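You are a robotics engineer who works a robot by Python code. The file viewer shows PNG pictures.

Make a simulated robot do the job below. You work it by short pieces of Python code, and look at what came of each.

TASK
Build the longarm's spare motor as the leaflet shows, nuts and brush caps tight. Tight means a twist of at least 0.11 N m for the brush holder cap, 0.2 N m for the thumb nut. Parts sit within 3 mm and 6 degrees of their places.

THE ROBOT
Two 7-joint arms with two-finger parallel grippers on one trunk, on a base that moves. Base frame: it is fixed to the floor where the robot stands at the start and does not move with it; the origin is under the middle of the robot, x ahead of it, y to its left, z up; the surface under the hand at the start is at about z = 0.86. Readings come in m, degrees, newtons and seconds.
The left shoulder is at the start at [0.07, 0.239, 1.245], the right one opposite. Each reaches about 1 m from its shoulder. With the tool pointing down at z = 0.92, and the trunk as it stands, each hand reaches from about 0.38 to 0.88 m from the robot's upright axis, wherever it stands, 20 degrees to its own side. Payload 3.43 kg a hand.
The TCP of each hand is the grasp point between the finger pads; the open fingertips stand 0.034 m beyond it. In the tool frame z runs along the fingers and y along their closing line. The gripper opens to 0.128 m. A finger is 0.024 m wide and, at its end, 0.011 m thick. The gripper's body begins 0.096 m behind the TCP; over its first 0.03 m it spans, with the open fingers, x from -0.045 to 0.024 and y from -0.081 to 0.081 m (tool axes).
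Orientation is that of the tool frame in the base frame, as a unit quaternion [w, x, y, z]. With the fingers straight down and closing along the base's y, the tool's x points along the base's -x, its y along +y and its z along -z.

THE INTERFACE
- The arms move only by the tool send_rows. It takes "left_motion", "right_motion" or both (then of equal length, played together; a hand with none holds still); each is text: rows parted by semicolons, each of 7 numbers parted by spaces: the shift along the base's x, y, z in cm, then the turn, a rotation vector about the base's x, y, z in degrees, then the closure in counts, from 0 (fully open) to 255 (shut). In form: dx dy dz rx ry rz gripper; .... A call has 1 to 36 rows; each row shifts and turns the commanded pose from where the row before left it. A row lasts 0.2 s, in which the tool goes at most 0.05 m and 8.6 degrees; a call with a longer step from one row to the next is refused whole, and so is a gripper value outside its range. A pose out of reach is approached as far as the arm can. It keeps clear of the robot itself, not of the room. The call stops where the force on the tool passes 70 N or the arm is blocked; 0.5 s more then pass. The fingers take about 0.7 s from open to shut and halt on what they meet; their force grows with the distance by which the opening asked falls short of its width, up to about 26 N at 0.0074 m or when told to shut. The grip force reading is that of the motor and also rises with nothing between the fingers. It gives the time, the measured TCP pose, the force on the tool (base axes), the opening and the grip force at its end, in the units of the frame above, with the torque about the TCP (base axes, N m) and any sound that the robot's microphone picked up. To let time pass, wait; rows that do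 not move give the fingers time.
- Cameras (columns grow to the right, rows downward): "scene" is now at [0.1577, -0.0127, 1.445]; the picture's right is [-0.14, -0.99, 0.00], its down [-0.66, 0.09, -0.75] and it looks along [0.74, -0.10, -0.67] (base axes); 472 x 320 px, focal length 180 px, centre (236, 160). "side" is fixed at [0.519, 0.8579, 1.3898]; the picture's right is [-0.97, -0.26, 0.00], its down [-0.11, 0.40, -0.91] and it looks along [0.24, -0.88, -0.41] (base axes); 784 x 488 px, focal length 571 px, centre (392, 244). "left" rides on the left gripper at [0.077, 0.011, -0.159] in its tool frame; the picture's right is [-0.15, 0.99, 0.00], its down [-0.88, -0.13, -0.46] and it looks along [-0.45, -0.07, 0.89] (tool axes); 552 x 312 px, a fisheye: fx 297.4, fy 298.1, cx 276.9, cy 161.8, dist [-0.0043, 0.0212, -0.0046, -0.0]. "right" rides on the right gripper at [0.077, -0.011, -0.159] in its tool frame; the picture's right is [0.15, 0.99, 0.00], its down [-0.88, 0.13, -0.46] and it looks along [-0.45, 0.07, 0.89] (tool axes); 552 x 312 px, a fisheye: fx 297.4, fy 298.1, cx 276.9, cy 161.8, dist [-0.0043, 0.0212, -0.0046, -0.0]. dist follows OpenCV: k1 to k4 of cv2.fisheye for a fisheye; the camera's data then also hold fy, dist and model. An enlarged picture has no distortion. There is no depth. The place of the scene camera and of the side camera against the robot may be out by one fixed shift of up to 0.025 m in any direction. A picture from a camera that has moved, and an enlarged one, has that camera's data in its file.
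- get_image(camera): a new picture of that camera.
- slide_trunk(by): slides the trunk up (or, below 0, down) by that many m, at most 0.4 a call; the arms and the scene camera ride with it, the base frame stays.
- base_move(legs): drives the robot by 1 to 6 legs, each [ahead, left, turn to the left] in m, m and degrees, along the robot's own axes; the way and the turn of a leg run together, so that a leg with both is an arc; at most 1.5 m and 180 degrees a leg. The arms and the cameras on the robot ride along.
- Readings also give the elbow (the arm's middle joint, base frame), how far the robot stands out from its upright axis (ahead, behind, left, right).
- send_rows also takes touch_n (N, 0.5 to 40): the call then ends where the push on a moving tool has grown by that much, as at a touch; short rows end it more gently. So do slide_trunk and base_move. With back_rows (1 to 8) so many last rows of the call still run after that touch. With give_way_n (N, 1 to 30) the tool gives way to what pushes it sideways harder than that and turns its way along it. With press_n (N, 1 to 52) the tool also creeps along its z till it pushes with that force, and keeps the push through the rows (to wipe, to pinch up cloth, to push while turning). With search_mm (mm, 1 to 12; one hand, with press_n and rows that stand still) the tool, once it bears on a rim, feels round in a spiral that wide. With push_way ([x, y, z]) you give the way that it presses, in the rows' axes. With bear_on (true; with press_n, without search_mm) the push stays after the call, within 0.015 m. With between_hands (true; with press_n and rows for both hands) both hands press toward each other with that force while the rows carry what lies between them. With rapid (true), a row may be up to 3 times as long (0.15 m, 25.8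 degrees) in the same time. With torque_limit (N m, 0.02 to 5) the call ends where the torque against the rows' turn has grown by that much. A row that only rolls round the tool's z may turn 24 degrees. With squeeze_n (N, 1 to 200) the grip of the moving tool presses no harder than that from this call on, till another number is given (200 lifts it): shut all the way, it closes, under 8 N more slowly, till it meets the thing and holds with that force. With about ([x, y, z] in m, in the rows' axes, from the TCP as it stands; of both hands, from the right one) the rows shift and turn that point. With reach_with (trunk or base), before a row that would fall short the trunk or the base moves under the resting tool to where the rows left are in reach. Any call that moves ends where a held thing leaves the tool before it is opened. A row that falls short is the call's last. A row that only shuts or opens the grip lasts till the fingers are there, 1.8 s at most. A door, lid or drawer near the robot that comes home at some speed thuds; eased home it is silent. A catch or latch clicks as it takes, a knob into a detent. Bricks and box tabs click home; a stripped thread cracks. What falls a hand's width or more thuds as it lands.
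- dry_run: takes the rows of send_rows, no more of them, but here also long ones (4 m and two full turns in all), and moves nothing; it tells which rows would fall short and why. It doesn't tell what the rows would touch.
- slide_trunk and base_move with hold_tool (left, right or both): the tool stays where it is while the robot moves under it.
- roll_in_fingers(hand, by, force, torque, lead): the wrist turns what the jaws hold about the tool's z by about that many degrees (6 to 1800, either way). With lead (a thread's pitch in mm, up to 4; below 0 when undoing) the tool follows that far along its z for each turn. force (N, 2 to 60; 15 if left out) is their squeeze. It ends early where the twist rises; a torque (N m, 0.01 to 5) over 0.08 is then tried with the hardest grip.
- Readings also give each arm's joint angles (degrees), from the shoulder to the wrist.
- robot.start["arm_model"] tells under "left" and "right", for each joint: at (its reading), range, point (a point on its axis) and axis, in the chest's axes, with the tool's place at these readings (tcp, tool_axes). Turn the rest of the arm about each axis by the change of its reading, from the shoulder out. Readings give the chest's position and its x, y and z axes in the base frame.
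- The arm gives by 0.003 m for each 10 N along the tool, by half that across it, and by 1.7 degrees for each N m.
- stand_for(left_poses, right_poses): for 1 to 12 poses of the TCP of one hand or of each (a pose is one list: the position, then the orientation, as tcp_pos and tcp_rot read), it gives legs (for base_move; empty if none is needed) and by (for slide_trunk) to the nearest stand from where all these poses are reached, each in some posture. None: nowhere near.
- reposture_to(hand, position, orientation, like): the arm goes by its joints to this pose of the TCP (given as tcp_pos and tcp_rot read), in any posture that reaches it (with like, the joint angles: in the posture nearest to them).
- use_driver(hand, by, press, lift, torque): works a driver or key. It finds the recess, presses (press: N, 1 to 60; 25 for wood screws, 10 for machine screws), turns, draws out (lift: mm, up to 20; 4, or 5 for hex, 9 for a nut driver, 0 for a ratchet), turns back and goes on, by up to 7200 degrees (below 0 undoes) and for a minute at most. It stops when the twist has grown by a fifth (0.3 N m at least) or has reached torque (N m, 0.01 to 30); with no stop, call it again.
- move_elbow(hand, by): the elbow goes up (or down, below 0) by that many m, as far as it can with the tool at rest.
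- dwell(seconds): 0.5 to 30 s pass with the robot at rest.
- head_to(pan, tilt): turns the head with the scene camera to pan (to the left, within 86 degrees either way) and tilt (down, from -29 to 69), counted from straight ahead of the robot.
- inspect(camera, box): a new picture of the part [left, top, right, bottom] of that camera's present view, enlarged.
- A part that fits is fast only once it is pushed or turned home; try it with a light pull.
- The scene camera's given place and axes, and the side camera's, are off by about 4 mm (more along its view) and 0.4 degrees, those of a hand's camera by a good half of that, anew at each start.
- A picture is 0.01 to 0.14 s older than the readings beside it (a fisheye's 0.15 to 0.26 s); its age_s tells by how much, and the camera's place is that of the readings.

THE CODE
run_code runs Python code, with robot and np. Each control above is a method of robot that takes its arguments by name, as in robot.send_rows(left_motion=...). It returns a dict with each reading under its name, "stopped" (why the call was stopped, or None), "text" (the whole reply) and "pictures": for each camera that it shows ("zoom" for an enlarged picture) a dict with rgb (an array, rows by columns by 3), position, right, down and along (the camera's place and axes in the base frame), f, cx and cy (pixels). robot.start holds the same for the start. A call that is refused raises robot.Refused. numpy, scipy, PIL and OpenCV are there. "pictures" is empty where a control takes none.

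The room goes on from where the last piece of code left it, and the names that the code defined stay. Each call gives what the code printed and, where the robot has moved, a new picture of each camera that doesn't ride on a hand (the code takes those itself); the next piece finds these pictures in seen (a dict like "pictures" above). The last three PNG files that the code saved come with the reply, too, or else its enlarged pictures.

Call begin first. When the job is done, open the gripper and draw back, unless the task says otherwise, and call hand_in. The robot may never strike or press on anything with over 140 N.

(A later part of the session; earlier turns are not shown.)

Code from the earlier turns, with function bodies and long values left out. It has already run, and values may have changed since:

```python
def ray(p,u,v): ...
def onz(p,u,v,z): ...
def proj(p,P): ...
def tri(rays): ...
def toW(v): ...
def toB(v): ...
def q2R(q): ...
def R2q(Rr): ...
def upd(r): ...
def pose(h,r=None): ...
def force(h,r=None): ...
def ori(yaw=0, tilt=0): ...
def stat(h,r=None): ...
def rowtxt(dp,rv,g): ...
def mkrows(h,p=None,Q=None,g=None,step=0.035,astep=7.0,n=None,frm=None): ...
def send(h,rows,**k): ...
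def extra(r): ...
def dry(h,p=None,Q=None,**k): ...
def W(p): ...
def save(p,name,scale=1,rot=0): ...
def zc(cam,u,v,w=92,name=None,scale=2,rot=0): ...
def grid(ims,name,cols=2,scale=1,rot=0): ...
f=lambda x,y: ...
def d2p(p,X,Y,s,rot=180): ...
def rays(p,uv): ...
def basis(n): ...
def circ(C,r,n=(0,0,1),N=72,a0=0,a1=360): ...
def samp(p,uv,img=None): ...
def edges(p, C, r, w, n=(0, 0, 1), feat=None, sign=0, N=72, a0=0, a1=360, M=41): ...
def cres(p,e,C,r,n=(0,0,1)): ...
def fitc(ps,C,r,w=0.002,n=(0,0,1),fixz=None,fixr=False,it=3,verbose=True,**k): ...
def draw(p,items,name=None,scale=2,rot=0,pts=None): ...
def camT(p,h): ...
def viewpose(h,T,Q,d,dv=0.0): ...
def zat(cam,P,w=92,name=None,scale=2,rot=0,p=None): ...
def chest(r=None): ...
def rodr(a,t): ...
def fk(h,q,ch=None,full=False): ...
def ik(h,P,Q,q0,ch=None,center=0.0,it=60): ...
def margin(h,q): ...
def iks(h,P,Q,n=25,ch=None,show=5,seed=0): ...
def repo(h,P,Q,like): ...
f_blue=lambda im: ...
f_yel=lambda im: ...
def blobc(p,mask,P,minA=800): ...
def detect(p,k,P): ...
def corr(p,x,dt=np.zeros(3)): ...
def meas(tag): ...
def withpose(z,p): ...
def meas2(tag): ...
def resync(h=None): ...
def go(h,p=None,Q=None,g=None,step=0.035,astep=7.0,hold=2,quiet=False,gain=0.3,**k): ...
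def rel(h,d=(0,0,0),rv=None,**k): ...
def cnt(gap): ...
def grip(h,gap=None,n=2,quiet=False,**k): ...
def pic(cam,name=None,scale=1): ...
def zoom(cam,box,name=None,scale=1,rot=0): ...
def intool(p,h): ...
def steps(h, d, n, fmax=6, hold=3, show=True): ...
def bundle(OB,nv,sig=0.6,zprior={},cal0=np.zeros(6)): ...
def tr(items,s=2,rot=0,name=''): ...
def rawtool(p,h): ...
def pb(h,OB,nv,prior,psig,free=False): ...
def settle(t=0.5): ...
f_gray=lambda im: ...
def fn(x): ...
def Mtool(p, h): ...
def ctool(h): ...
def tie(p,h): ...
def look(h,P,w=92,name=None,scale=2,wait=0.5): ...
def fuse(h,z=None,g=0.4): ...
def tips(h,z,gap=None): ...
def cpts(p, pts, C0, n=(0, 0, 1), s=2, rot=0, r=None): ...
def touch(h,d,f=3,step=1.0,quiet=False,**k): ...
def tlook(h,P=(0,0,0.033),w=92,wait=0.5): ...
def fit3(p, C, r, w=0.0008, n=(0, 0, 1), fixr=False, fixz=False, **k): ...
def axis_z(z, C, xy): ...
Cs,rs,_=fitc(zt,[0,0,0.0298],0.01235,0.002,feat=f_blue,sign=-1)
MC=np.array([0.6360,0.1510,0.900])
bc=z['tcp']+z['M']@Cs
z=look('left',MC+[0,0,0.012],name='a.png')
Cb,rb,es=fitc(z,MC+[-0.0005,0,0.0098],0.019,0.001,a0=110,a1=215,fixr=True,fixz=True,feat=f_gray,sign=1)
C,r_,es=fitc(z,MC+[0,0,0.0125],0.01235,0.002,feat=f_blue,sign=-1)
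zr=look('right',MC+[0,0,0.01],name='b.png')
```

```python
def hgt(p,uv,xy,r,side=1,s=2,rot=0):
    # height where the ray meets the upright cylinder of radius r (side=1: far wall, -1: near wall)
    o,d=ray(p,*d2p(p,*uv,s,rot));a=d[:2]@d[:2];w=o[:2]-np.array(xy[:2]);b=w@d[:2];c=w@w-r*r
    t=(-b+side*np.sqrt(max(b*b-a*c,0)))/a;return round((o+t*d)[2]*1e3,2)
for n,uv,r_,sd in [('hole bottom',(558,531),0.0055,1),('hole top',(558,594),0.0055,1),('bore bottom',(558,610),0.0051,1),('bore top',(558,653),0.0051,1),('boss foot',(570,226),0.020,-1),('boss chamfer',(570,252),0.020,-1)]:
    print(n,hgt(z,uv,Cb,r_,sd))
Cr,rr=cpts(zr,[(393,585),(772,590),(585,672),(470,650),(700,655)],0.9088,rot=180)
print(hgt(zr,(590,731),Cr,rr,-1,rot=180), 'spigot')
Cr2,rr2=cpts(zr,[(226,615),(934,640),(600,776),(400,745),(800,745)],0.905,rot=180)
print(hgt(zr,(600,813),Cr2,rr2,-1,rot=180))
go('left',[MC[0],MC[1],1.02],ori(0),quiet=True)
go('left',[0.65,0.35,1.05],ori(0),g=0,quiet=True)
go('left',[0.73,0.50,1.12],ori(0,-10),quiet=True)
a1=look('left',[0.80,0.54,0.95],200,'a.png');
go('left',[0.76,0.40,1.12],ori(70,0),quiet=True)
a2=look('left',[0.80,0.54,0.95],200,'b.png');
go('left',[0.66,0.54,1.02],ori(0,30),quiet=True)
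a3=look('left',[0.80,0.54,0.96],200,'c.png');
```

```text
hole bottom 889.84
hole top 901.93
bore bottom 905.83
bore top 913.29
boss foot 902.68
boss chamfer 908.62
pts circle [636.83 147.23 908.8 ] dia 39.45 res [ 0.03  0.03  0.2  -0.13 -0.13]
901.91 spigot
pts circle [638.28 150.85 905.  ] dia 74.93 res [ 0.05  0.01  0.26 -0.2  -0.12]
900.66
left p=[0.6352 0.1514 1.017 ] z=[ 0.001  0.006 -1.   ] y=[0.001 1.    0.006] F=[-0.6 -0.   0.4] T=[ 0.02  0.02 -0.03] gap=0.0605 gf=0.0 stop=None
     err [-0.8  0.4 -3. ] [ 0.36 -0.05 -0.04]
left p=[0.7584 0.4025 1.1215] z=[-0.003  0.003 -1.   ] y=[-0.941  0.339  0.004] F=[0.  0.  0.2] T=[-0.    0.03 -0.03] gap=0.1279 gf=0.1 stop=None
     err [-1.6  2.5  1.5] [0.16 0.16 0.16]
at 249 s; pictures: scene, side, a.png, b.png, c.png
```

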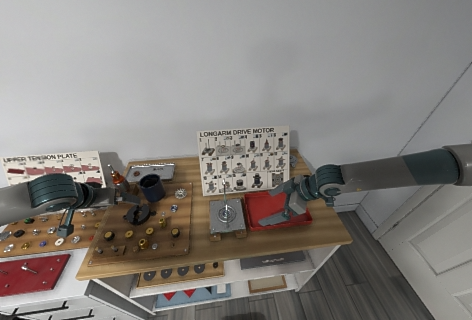

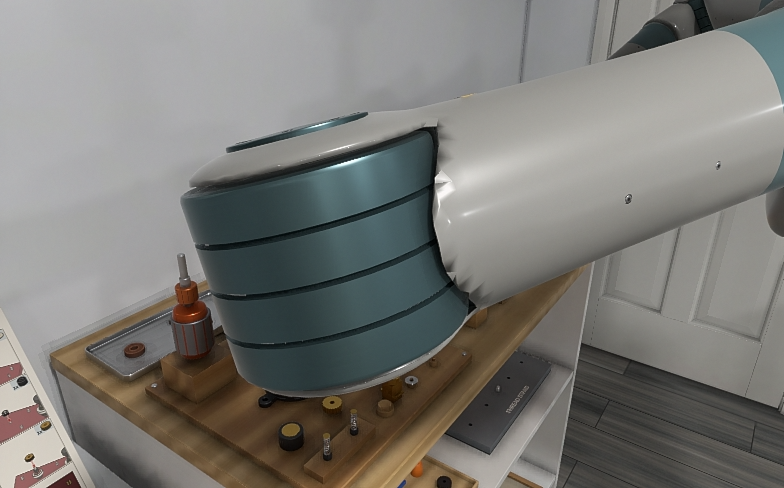

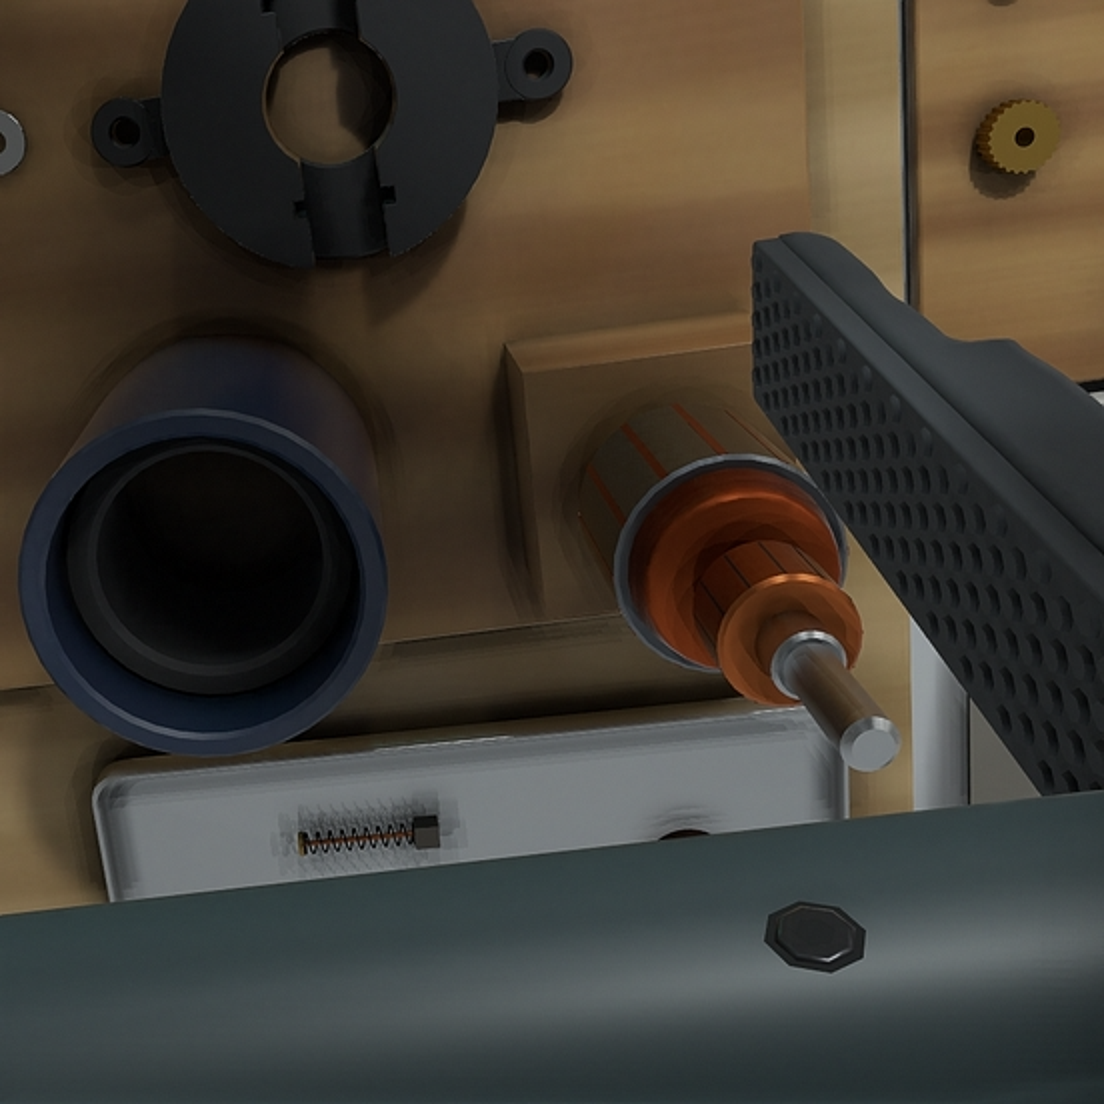

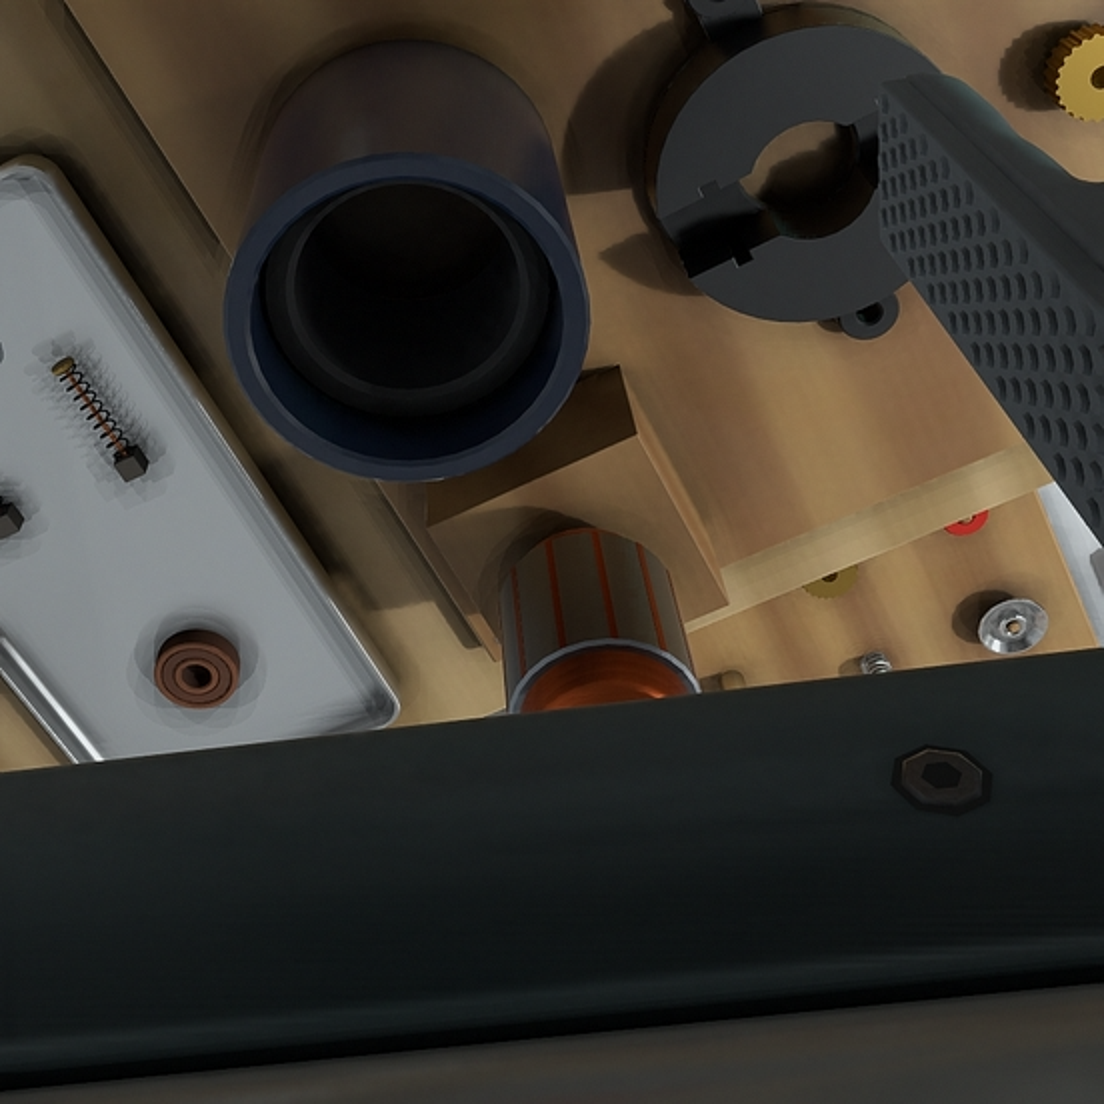

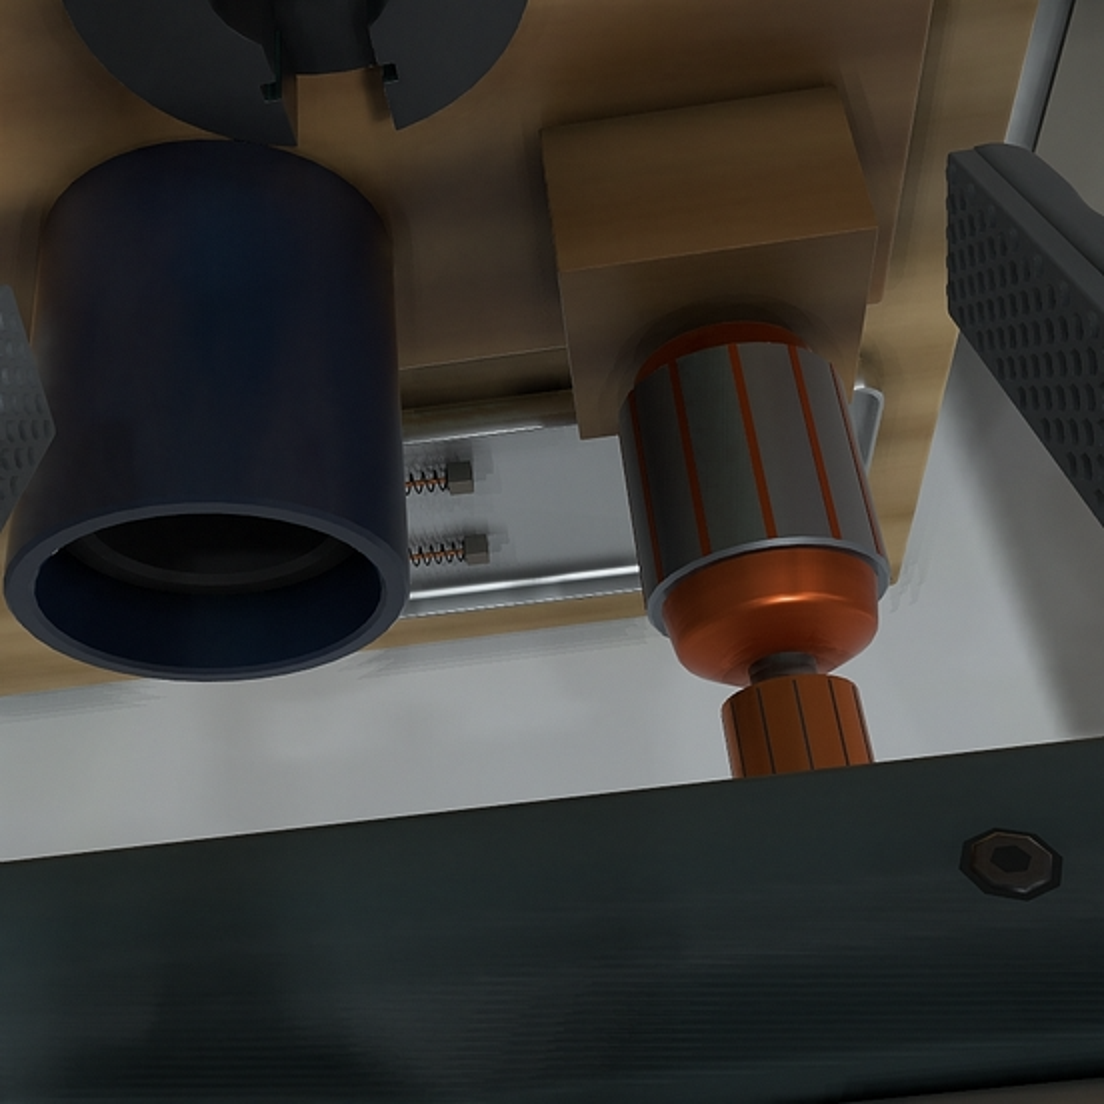

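```python
MC[2]=0.902
P=tr([(a1,(204,581)),(a2,(407,317)),(a3,(208,592))],name='stator top')
Cst,rst,_=fitc([a1,a2,a3],P,0.0435,0.0015)
print(cpts(a1,[(20,575),(388,585),(204,408),(204,755)],Cst[2]))
print('inner',cpts(a1,[(47,575),(362,585),(204,437),(204,728)],Cst[2]))
print('foot',hgt(a3,(220,140),Cst,rst,-1))
Pc=tr([(a1,(730,563)),(a3,(769,600))],name='core top')
cpts(a1,[(614,570),(848,550),(730,453),(660,650)],0.972)
zs=zoom('side',[130,240,330,440])
for p,n in zip((a1,a2,a3),'abc'): draw(p,[circ(Cst,rst),circ([Cst[0],Cst[1],0.872],rst)],n+'.png',1.5)
```

```text
stator top [795.9 464.8 966.1] [1.34 1.27 1.37]
circle [0.7972 0.4653 0.9665] dia 87.54 mad 0.263 n 190
pts circle [796.09 464.76 966.52] dia 88.06 res [-0.05 -0.05  0.05  0.05]
(array([0.7961, 0.4648, 0.9665]), np.float64(0.0440302934159475))
pts circle [795.86 464.95 966.52] dia 74.62 res [ 0.34  0.34 -0.36 -0.32]
inner (array([0.7959, 0.4649, 0.9665]), np.float64(0.03730891781751122))
foot 872.47
core top [799.5 585.2 983.8] [0.54 0.54]
pts circle [804.01 587.63 972.  ] dia 53.12 res [ 0.25  0.13 -0.17 -0.21]
at 249 s; pictures: a.png, b.png, c.png
```

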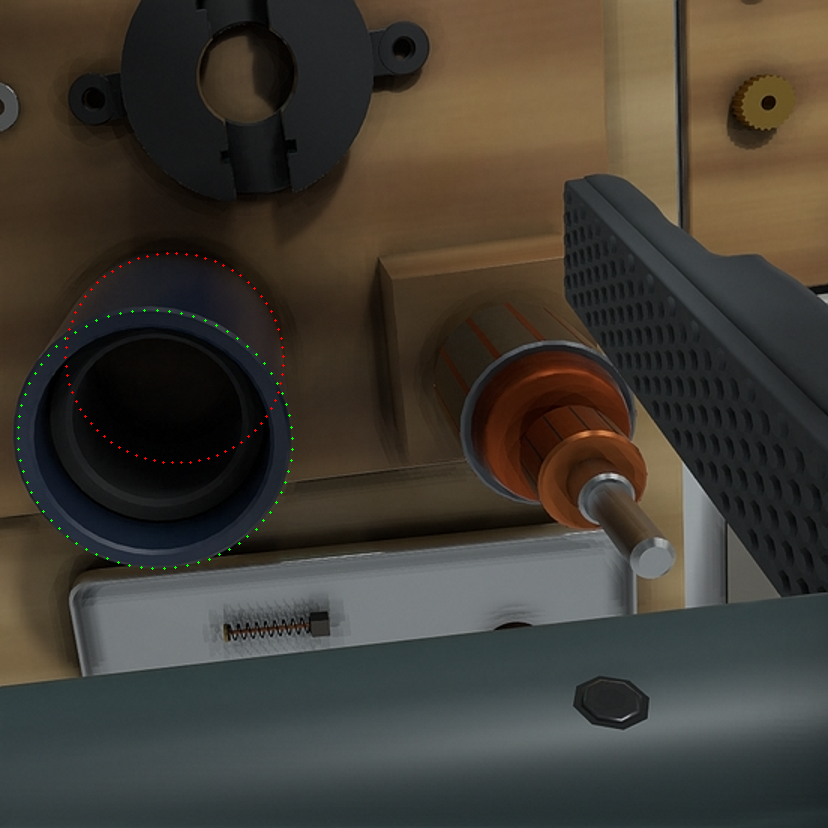

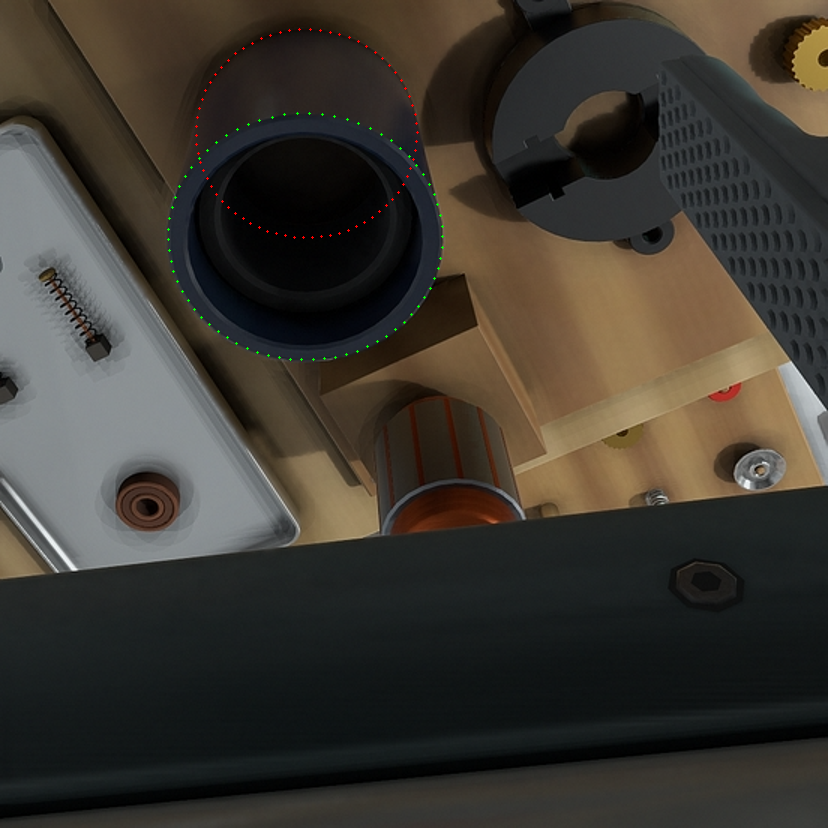

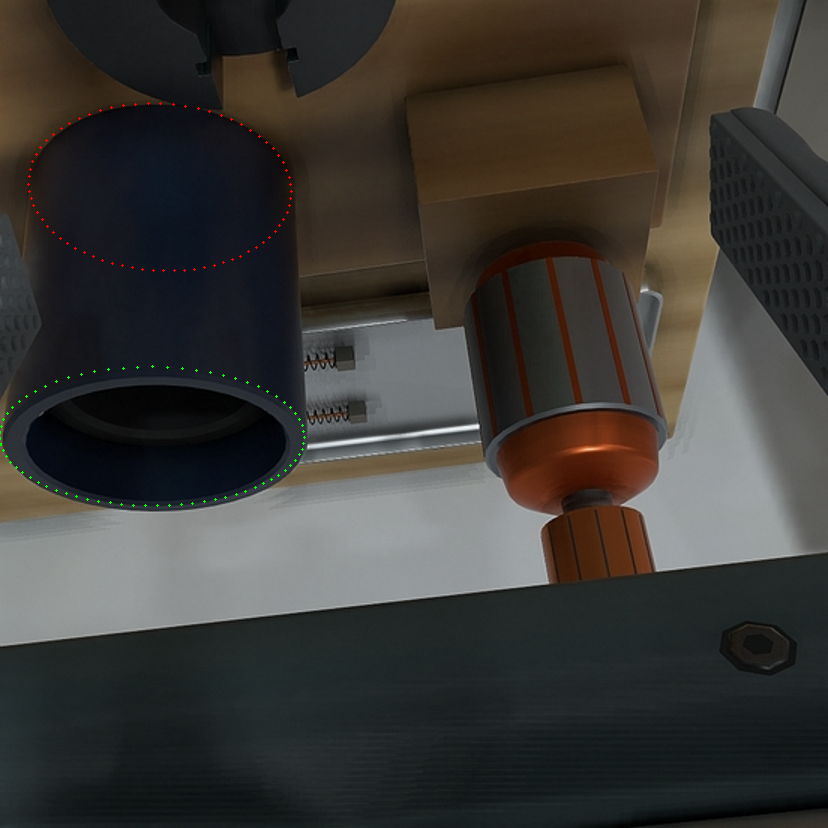

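```python
go('left',[0.74,0.465,1.06],ori(0,0),g=cnt(0.108),quiet=True)
go('left',[0.796,0.465,1.02],ori(0,0))
z=look('left',[0.796,0.465,0.968],170)
Cst,rst,_=fitc(z,[0.796,0.465,0.968],0.0437,0.002)
draw(z,[circ(Cst,rst),circ([Cst[0],Cst[1],0.872],rst)]+tips('left',z),'a.png',2);print((Cst-z['tcp'])*1e3,(z['tcp_pic']-z['tcp'])*1e3)
```

```text
>> left joints allow a turn about the tool's z of: [210.0, -130.0]
left p=[0.7955 0.4639 1.0204] z=[-0.002 -0.002 -1.   ] y=[-0.003  1.    -0.002] F=[ 1.3  0.3 -0.2] T=[ 0.03 -0.01 -0.01] gap=0.1082 gf=0.1 stop=None
     err [-0.5 -1.1  0.4] [-0.13  0.09  0.19]
circle [0.7955 0.4662 0.968 ] dia 87.9 mad 0.038 n 73
[ -0.3359   1.5486 -52.12  ] [0.2252 0.51   1.4915]
at 252 s; pictures: scene, side, a.png
```

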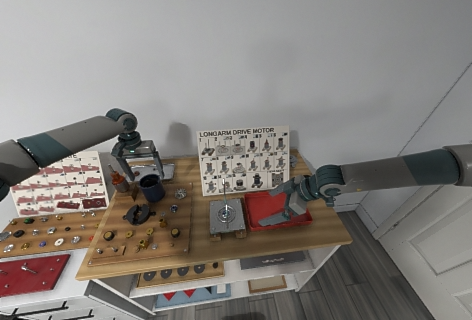

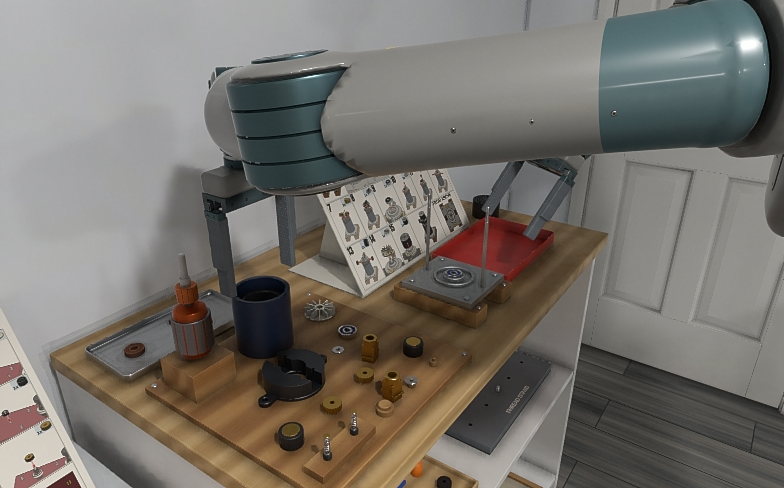

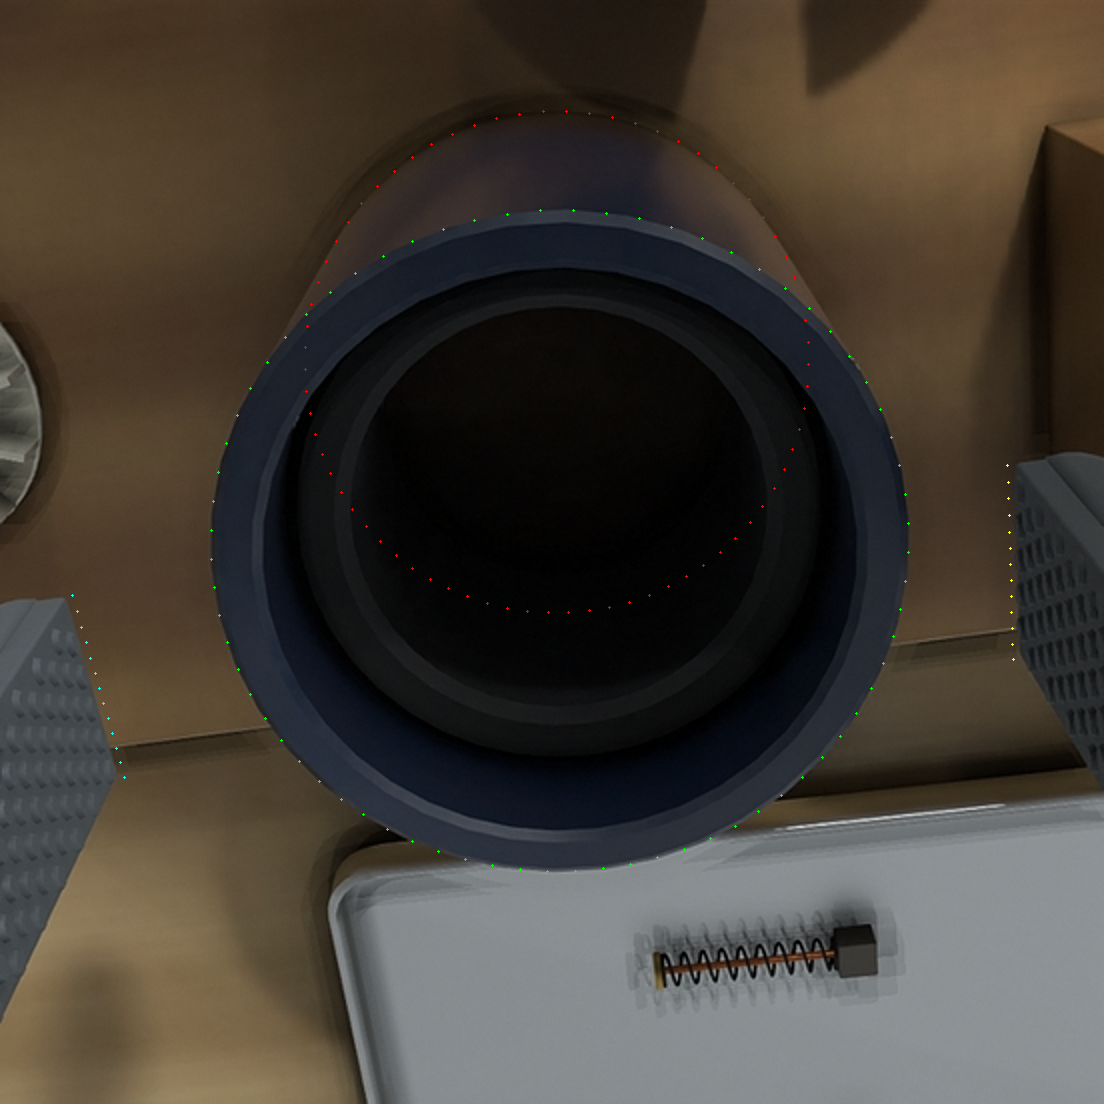

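```python
go('left',[Cst[0],Cst[1],0.96],ori(0,0),step=0.012,gain=0.0)
z=look('left',[Cst[0],Cst[1],0.968],220)
C,_,_=fitc(z,Cst,rst,0.002,fixr=True,fixz=True);print((C-z['tcp'])*1e3)
rel('left',np.r_[(C-z['tcp'])[:2]*1e3,0],quiet=True)
grip('left',None,n=4,squeeze_n=200)
rel('left',[0,0,15],step=0.005,hold=4)
zt=tlook('left',[0,0,0.01],230)
Cs,rs,_=fitc(zt,[0,0,-0.008],rst,0.002,fixr=True)
draw(zt,[circ(Cs,rs),circ(Cs+[0,0,0.096],rs)],'a.png',2);
```

```text
>> left joints allow a turn about the tool's z of: [200.0, -130.0]
left p=[0.7953 0.4663 0.961 ] z=[-0.002 -0.002 -1.   ] y=[-0.003  1.    -0.002] F=[ 0.1  0.3 -0.2] T=[-0.01  0.02 -0.03] gap=0.1082 gf=0.2 stop=None
     err [-0.3  0.1  1. ] [-0.13  0.09  0.19]
circle [0.7955 0.4658 0.968 ] dia 87.9 mad 0.222 n 63
[-0.0644 -0.3627  8.    ]
  >> left joints allow a turn about the tool's z of: [200.0, -140.0]
left p=[0.7952 0.4664 0.9609] z=[-0.     0.002 -1.   ] y=[0.003 1.    0.002] F=[ 0.6 -0.2  0.2] T=[-0.38 -0.18  0.1 ] gap=0.0877 gf=25.8 stop=None
  >> left joints allow a turn about the tool's z of: [210.0, -130.0]
left p=[0.7953 0.4652 0.9769] z=[-0.002 -0.    -1.   ] y=[ 0.003  1.    -0.   ] F=[ -0.1  -0.  -14.5] T=[-0.05 -0.03  0.01] gap=0.0877 gf=26.4 stop=None
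     err [-0.2 -0.7  1.9] [-0.02  0.11 -0.15]
circle [-0.0027 -0.0003 -0.0037] dia 87.9 mad 0.083 n 70
at 259 s; pictures: scene, side, a.png
```

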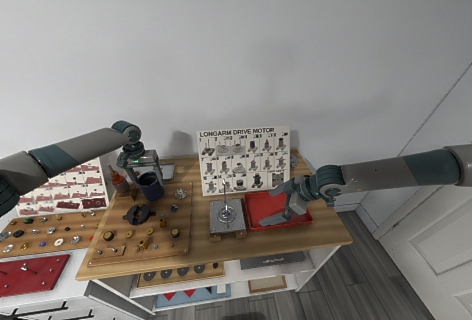

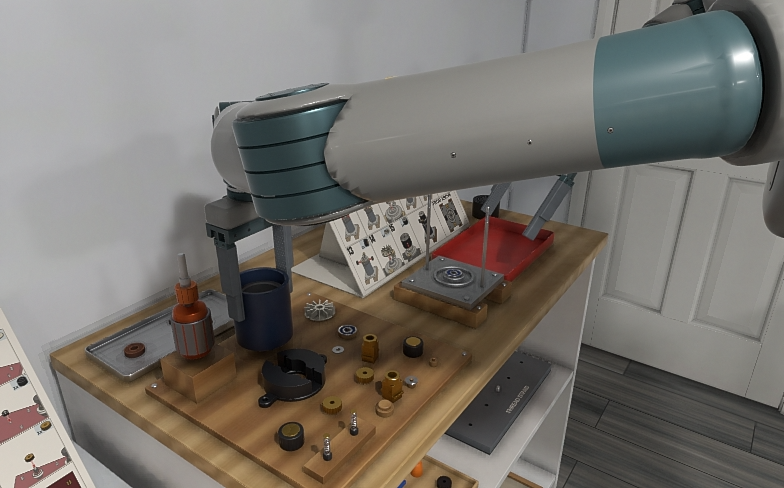

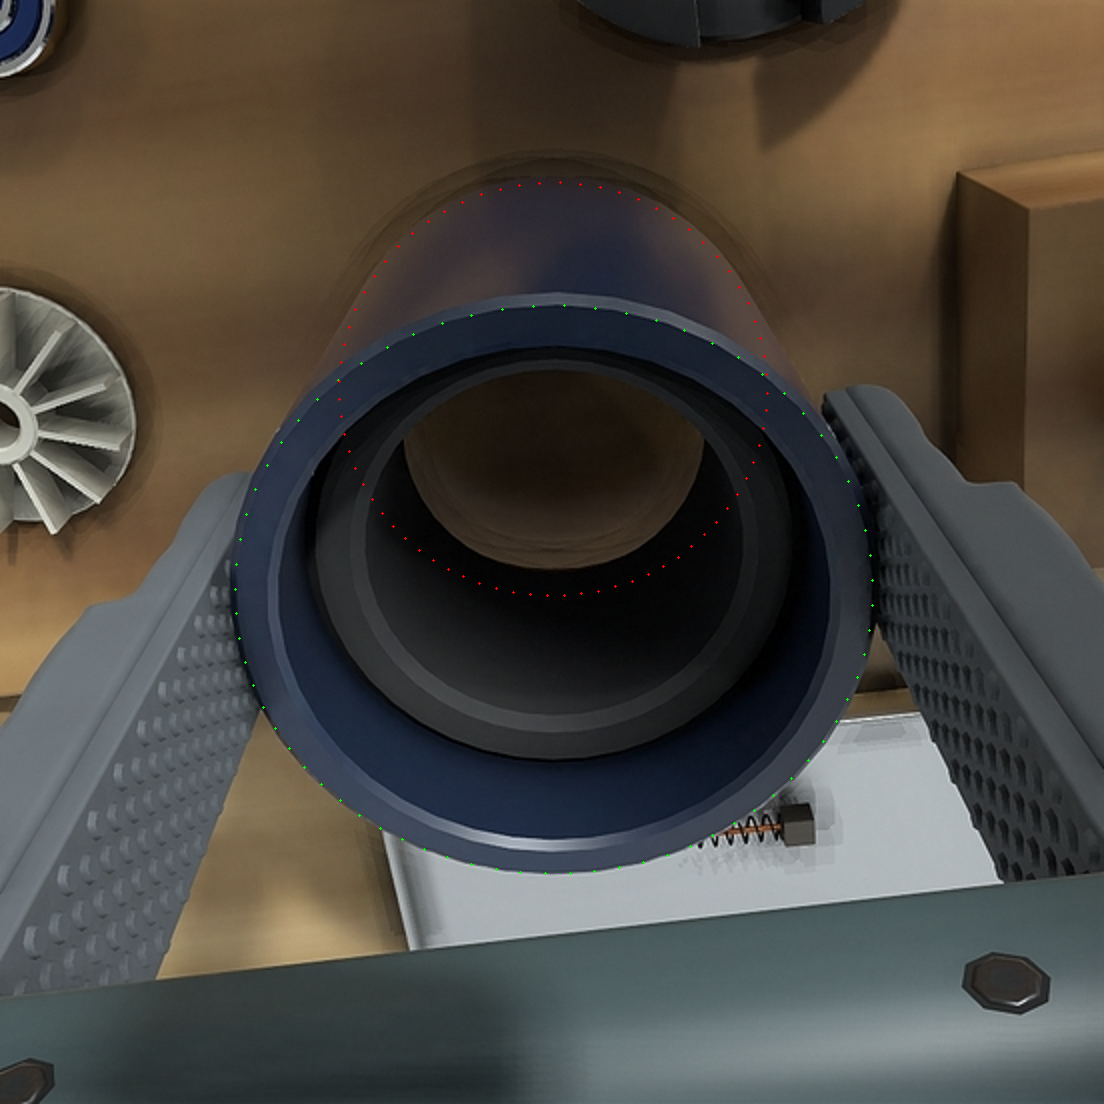

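```python
def statorfit(zt):
    C,r_=cpts(zt,[(555,305),(555,873),(400,339),(720,345),(400,829),(720,822)],-0.008)
    return fitc(zt,C,r_,0.0006)
C1,r1,_=statorfit(zt)
settle(2)
zt=tlook('left',[0,0,0.01],230);C2,r2,_=fitc(zt,C1,r1,0.0006)
go('right',[0.58,-0.06,1.0],ori(60,40),quiet=True)
go('left',[0.79,0.465,1.035],ori(0,0),step=0.01,quiet=True)
zt=tlook('left',[0,0,0.01],230);C2,r2,_=fitc(zt,C1,r1,0.0006)
go('left',[MC[0],0.33,1.03],ori(0,0),step=0.015,quiet=True)
go('left',[MC[0],0.27,1.025],ori(0,0),step=0.015)
zt=tlook('left',[0,0,0.01],230);C2,r2,_=fitc(zt,C1,r1,0.0006)
draw(zt,[circ(C2,r2),circ(C2+[0,0,0.096],rs)],'a.png',2);
zr=look('right',[MC[0],0.22,0.96],200);save(zr,'b.png',2,180)
```

```text
pts circle [ 0.21  0.05 -8.  ] dia 84.57 res [-0.1   0.96  0.09  0.14 -0.54 -0.56]
circle [-0.0004  0.     -0.008 ] dia 85.46 mad 0.079 n 69
circle [ 0.0001  0.0001 -0.008 ] dia 84.91 mad 0.078 n 70
circle [ 0.0008 -0.0001 -0.008 ] dia 84.51 mad 0.058 n 70
  >> left joints allow a turn about the tool's z of: [250.0, -100.0]
left p=[0.6362 0.2703 1.0263] z=[-0.     0.002 -1.   ] y=[0.003 1.    0.002] F=[ -0.1  -0.1 -14.6] T=[ 0.   -0.01 -0.01] gap=0.0879 gf=25.9 stop=None
     err [0.2 0.3 1.3] [ 0.11  0.02 -0.15]
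circle [ 0.      0.0002 -0.008 ] dia 86.67 mad 0.159 n 55
at 273 s; pictures: scene, side, a.png, b.png
```

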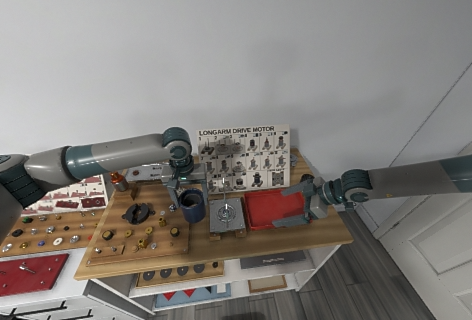

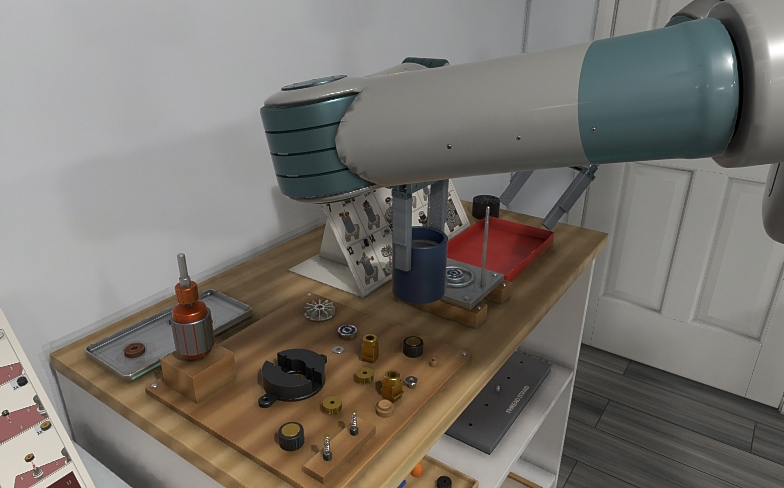

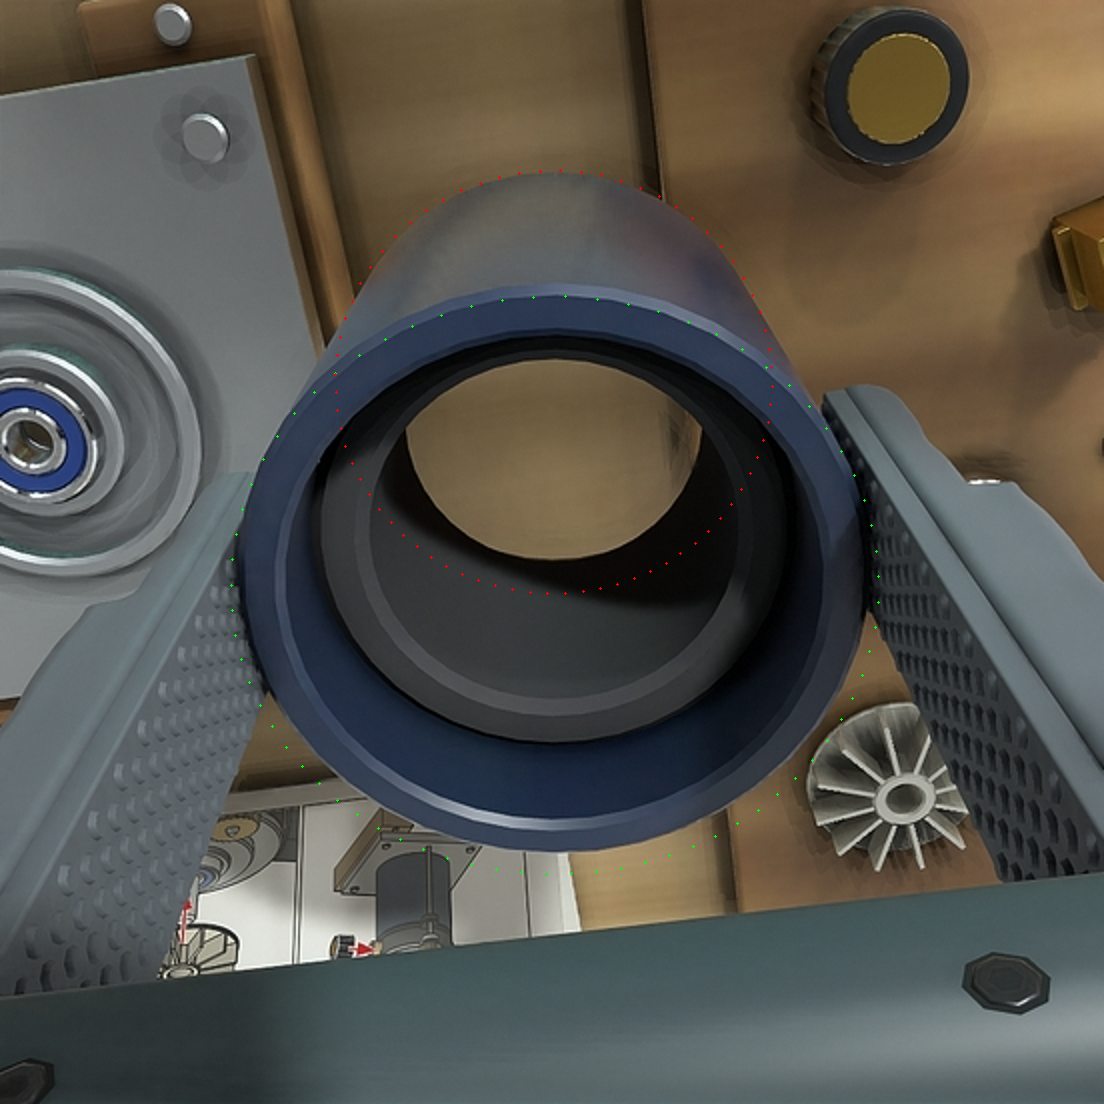

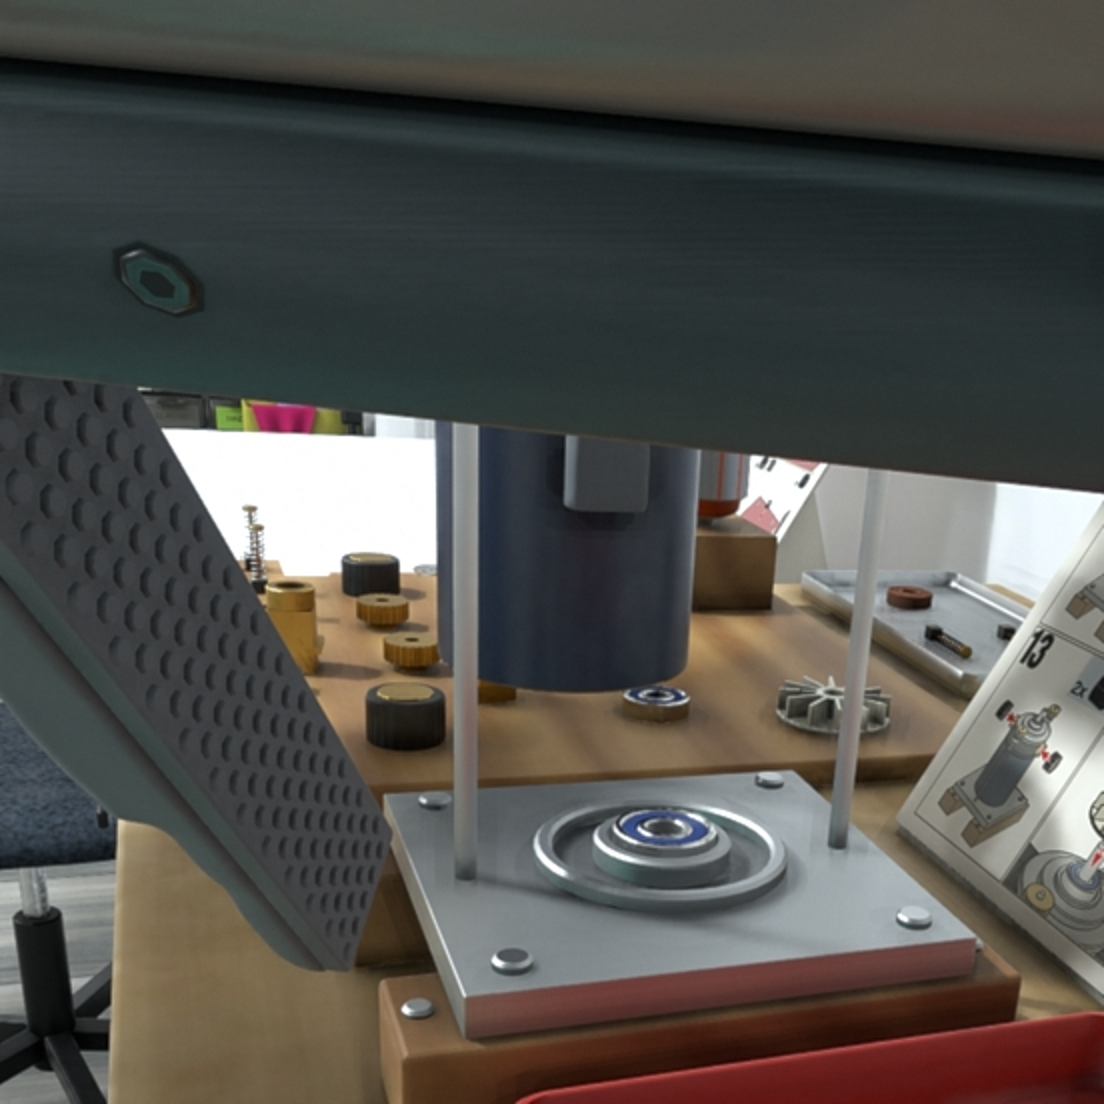

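```python
C,r_=cpts(zt,[(555,297),(555,850),(400,331),(720,338),(400,808),(700,812)],-0.004)
C2,r2,_=fitc(zt,C,0.0427,0.0008,fixr=True)
go('left',[MC[0],MC[1],1.022],ori(0,0),step=0.015,quiet=True)
go('left',[MC[0],MC[1],1.008],ori(0,0),step=0.007,hold=3)
z=look('left',[MC[0],MC[1],0.96],230,wait=0)
C3,r3,_=fitc(z,z['tcp']+z['M']@(C2+[0,0,0.001]),0.0427,0.001,fixr=True);print(z['M'].T@(C3-z['tcp']))
draw(z,[circ(C3,r3),circ(C3-[0,0,0.096],rs),circ([MC[0],MC[1],0.9125],0.01235),[MC[0]-0.056,MC[1]+0.054,0.904],[MC[0]-0.056,MC[1]-0.054,0.904]],'a.png',2);
zr=look('right',[MC[0],MC[1],0.91],110,wait=0);draw(zr,[circ([MC[0],MC[1],0.902],0.037),circ(C3-[0,0,0.096],rs)],'b.png',2,180);
```

```text
pts circle [ 0.65  0.15 -4.  ] dia 83.9 res [-0.2   0.55  0.17  0.1  -0.33 -0.3 ]
circle [-0.0005  0.     -0.0027] dia 85.4 mad 0.06 n 70
  >> left joints allow a turn about the tool's z of: [250.0, -100.0]
left p=[0.6359 0.1506 1.0075] z=[-0.     0.002 -1.   ] y=[0.003 1.    0.002] F=[  0.1  -0.1 -15.1] T=[-0.03 -0.01 -0.02] gap=0.0879 gf=25.7 stop=None
     err [-0.1 -0.4 -0.5] [ 0.11  0.02 -0.15]
circle [0.6365 0.1509 1.0091] dia 85.4 mad 0.068 n 67
[-0.0005  0.0001 -0.0013]
at 277 s; pictures: scene, side, a.png, b.png
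```

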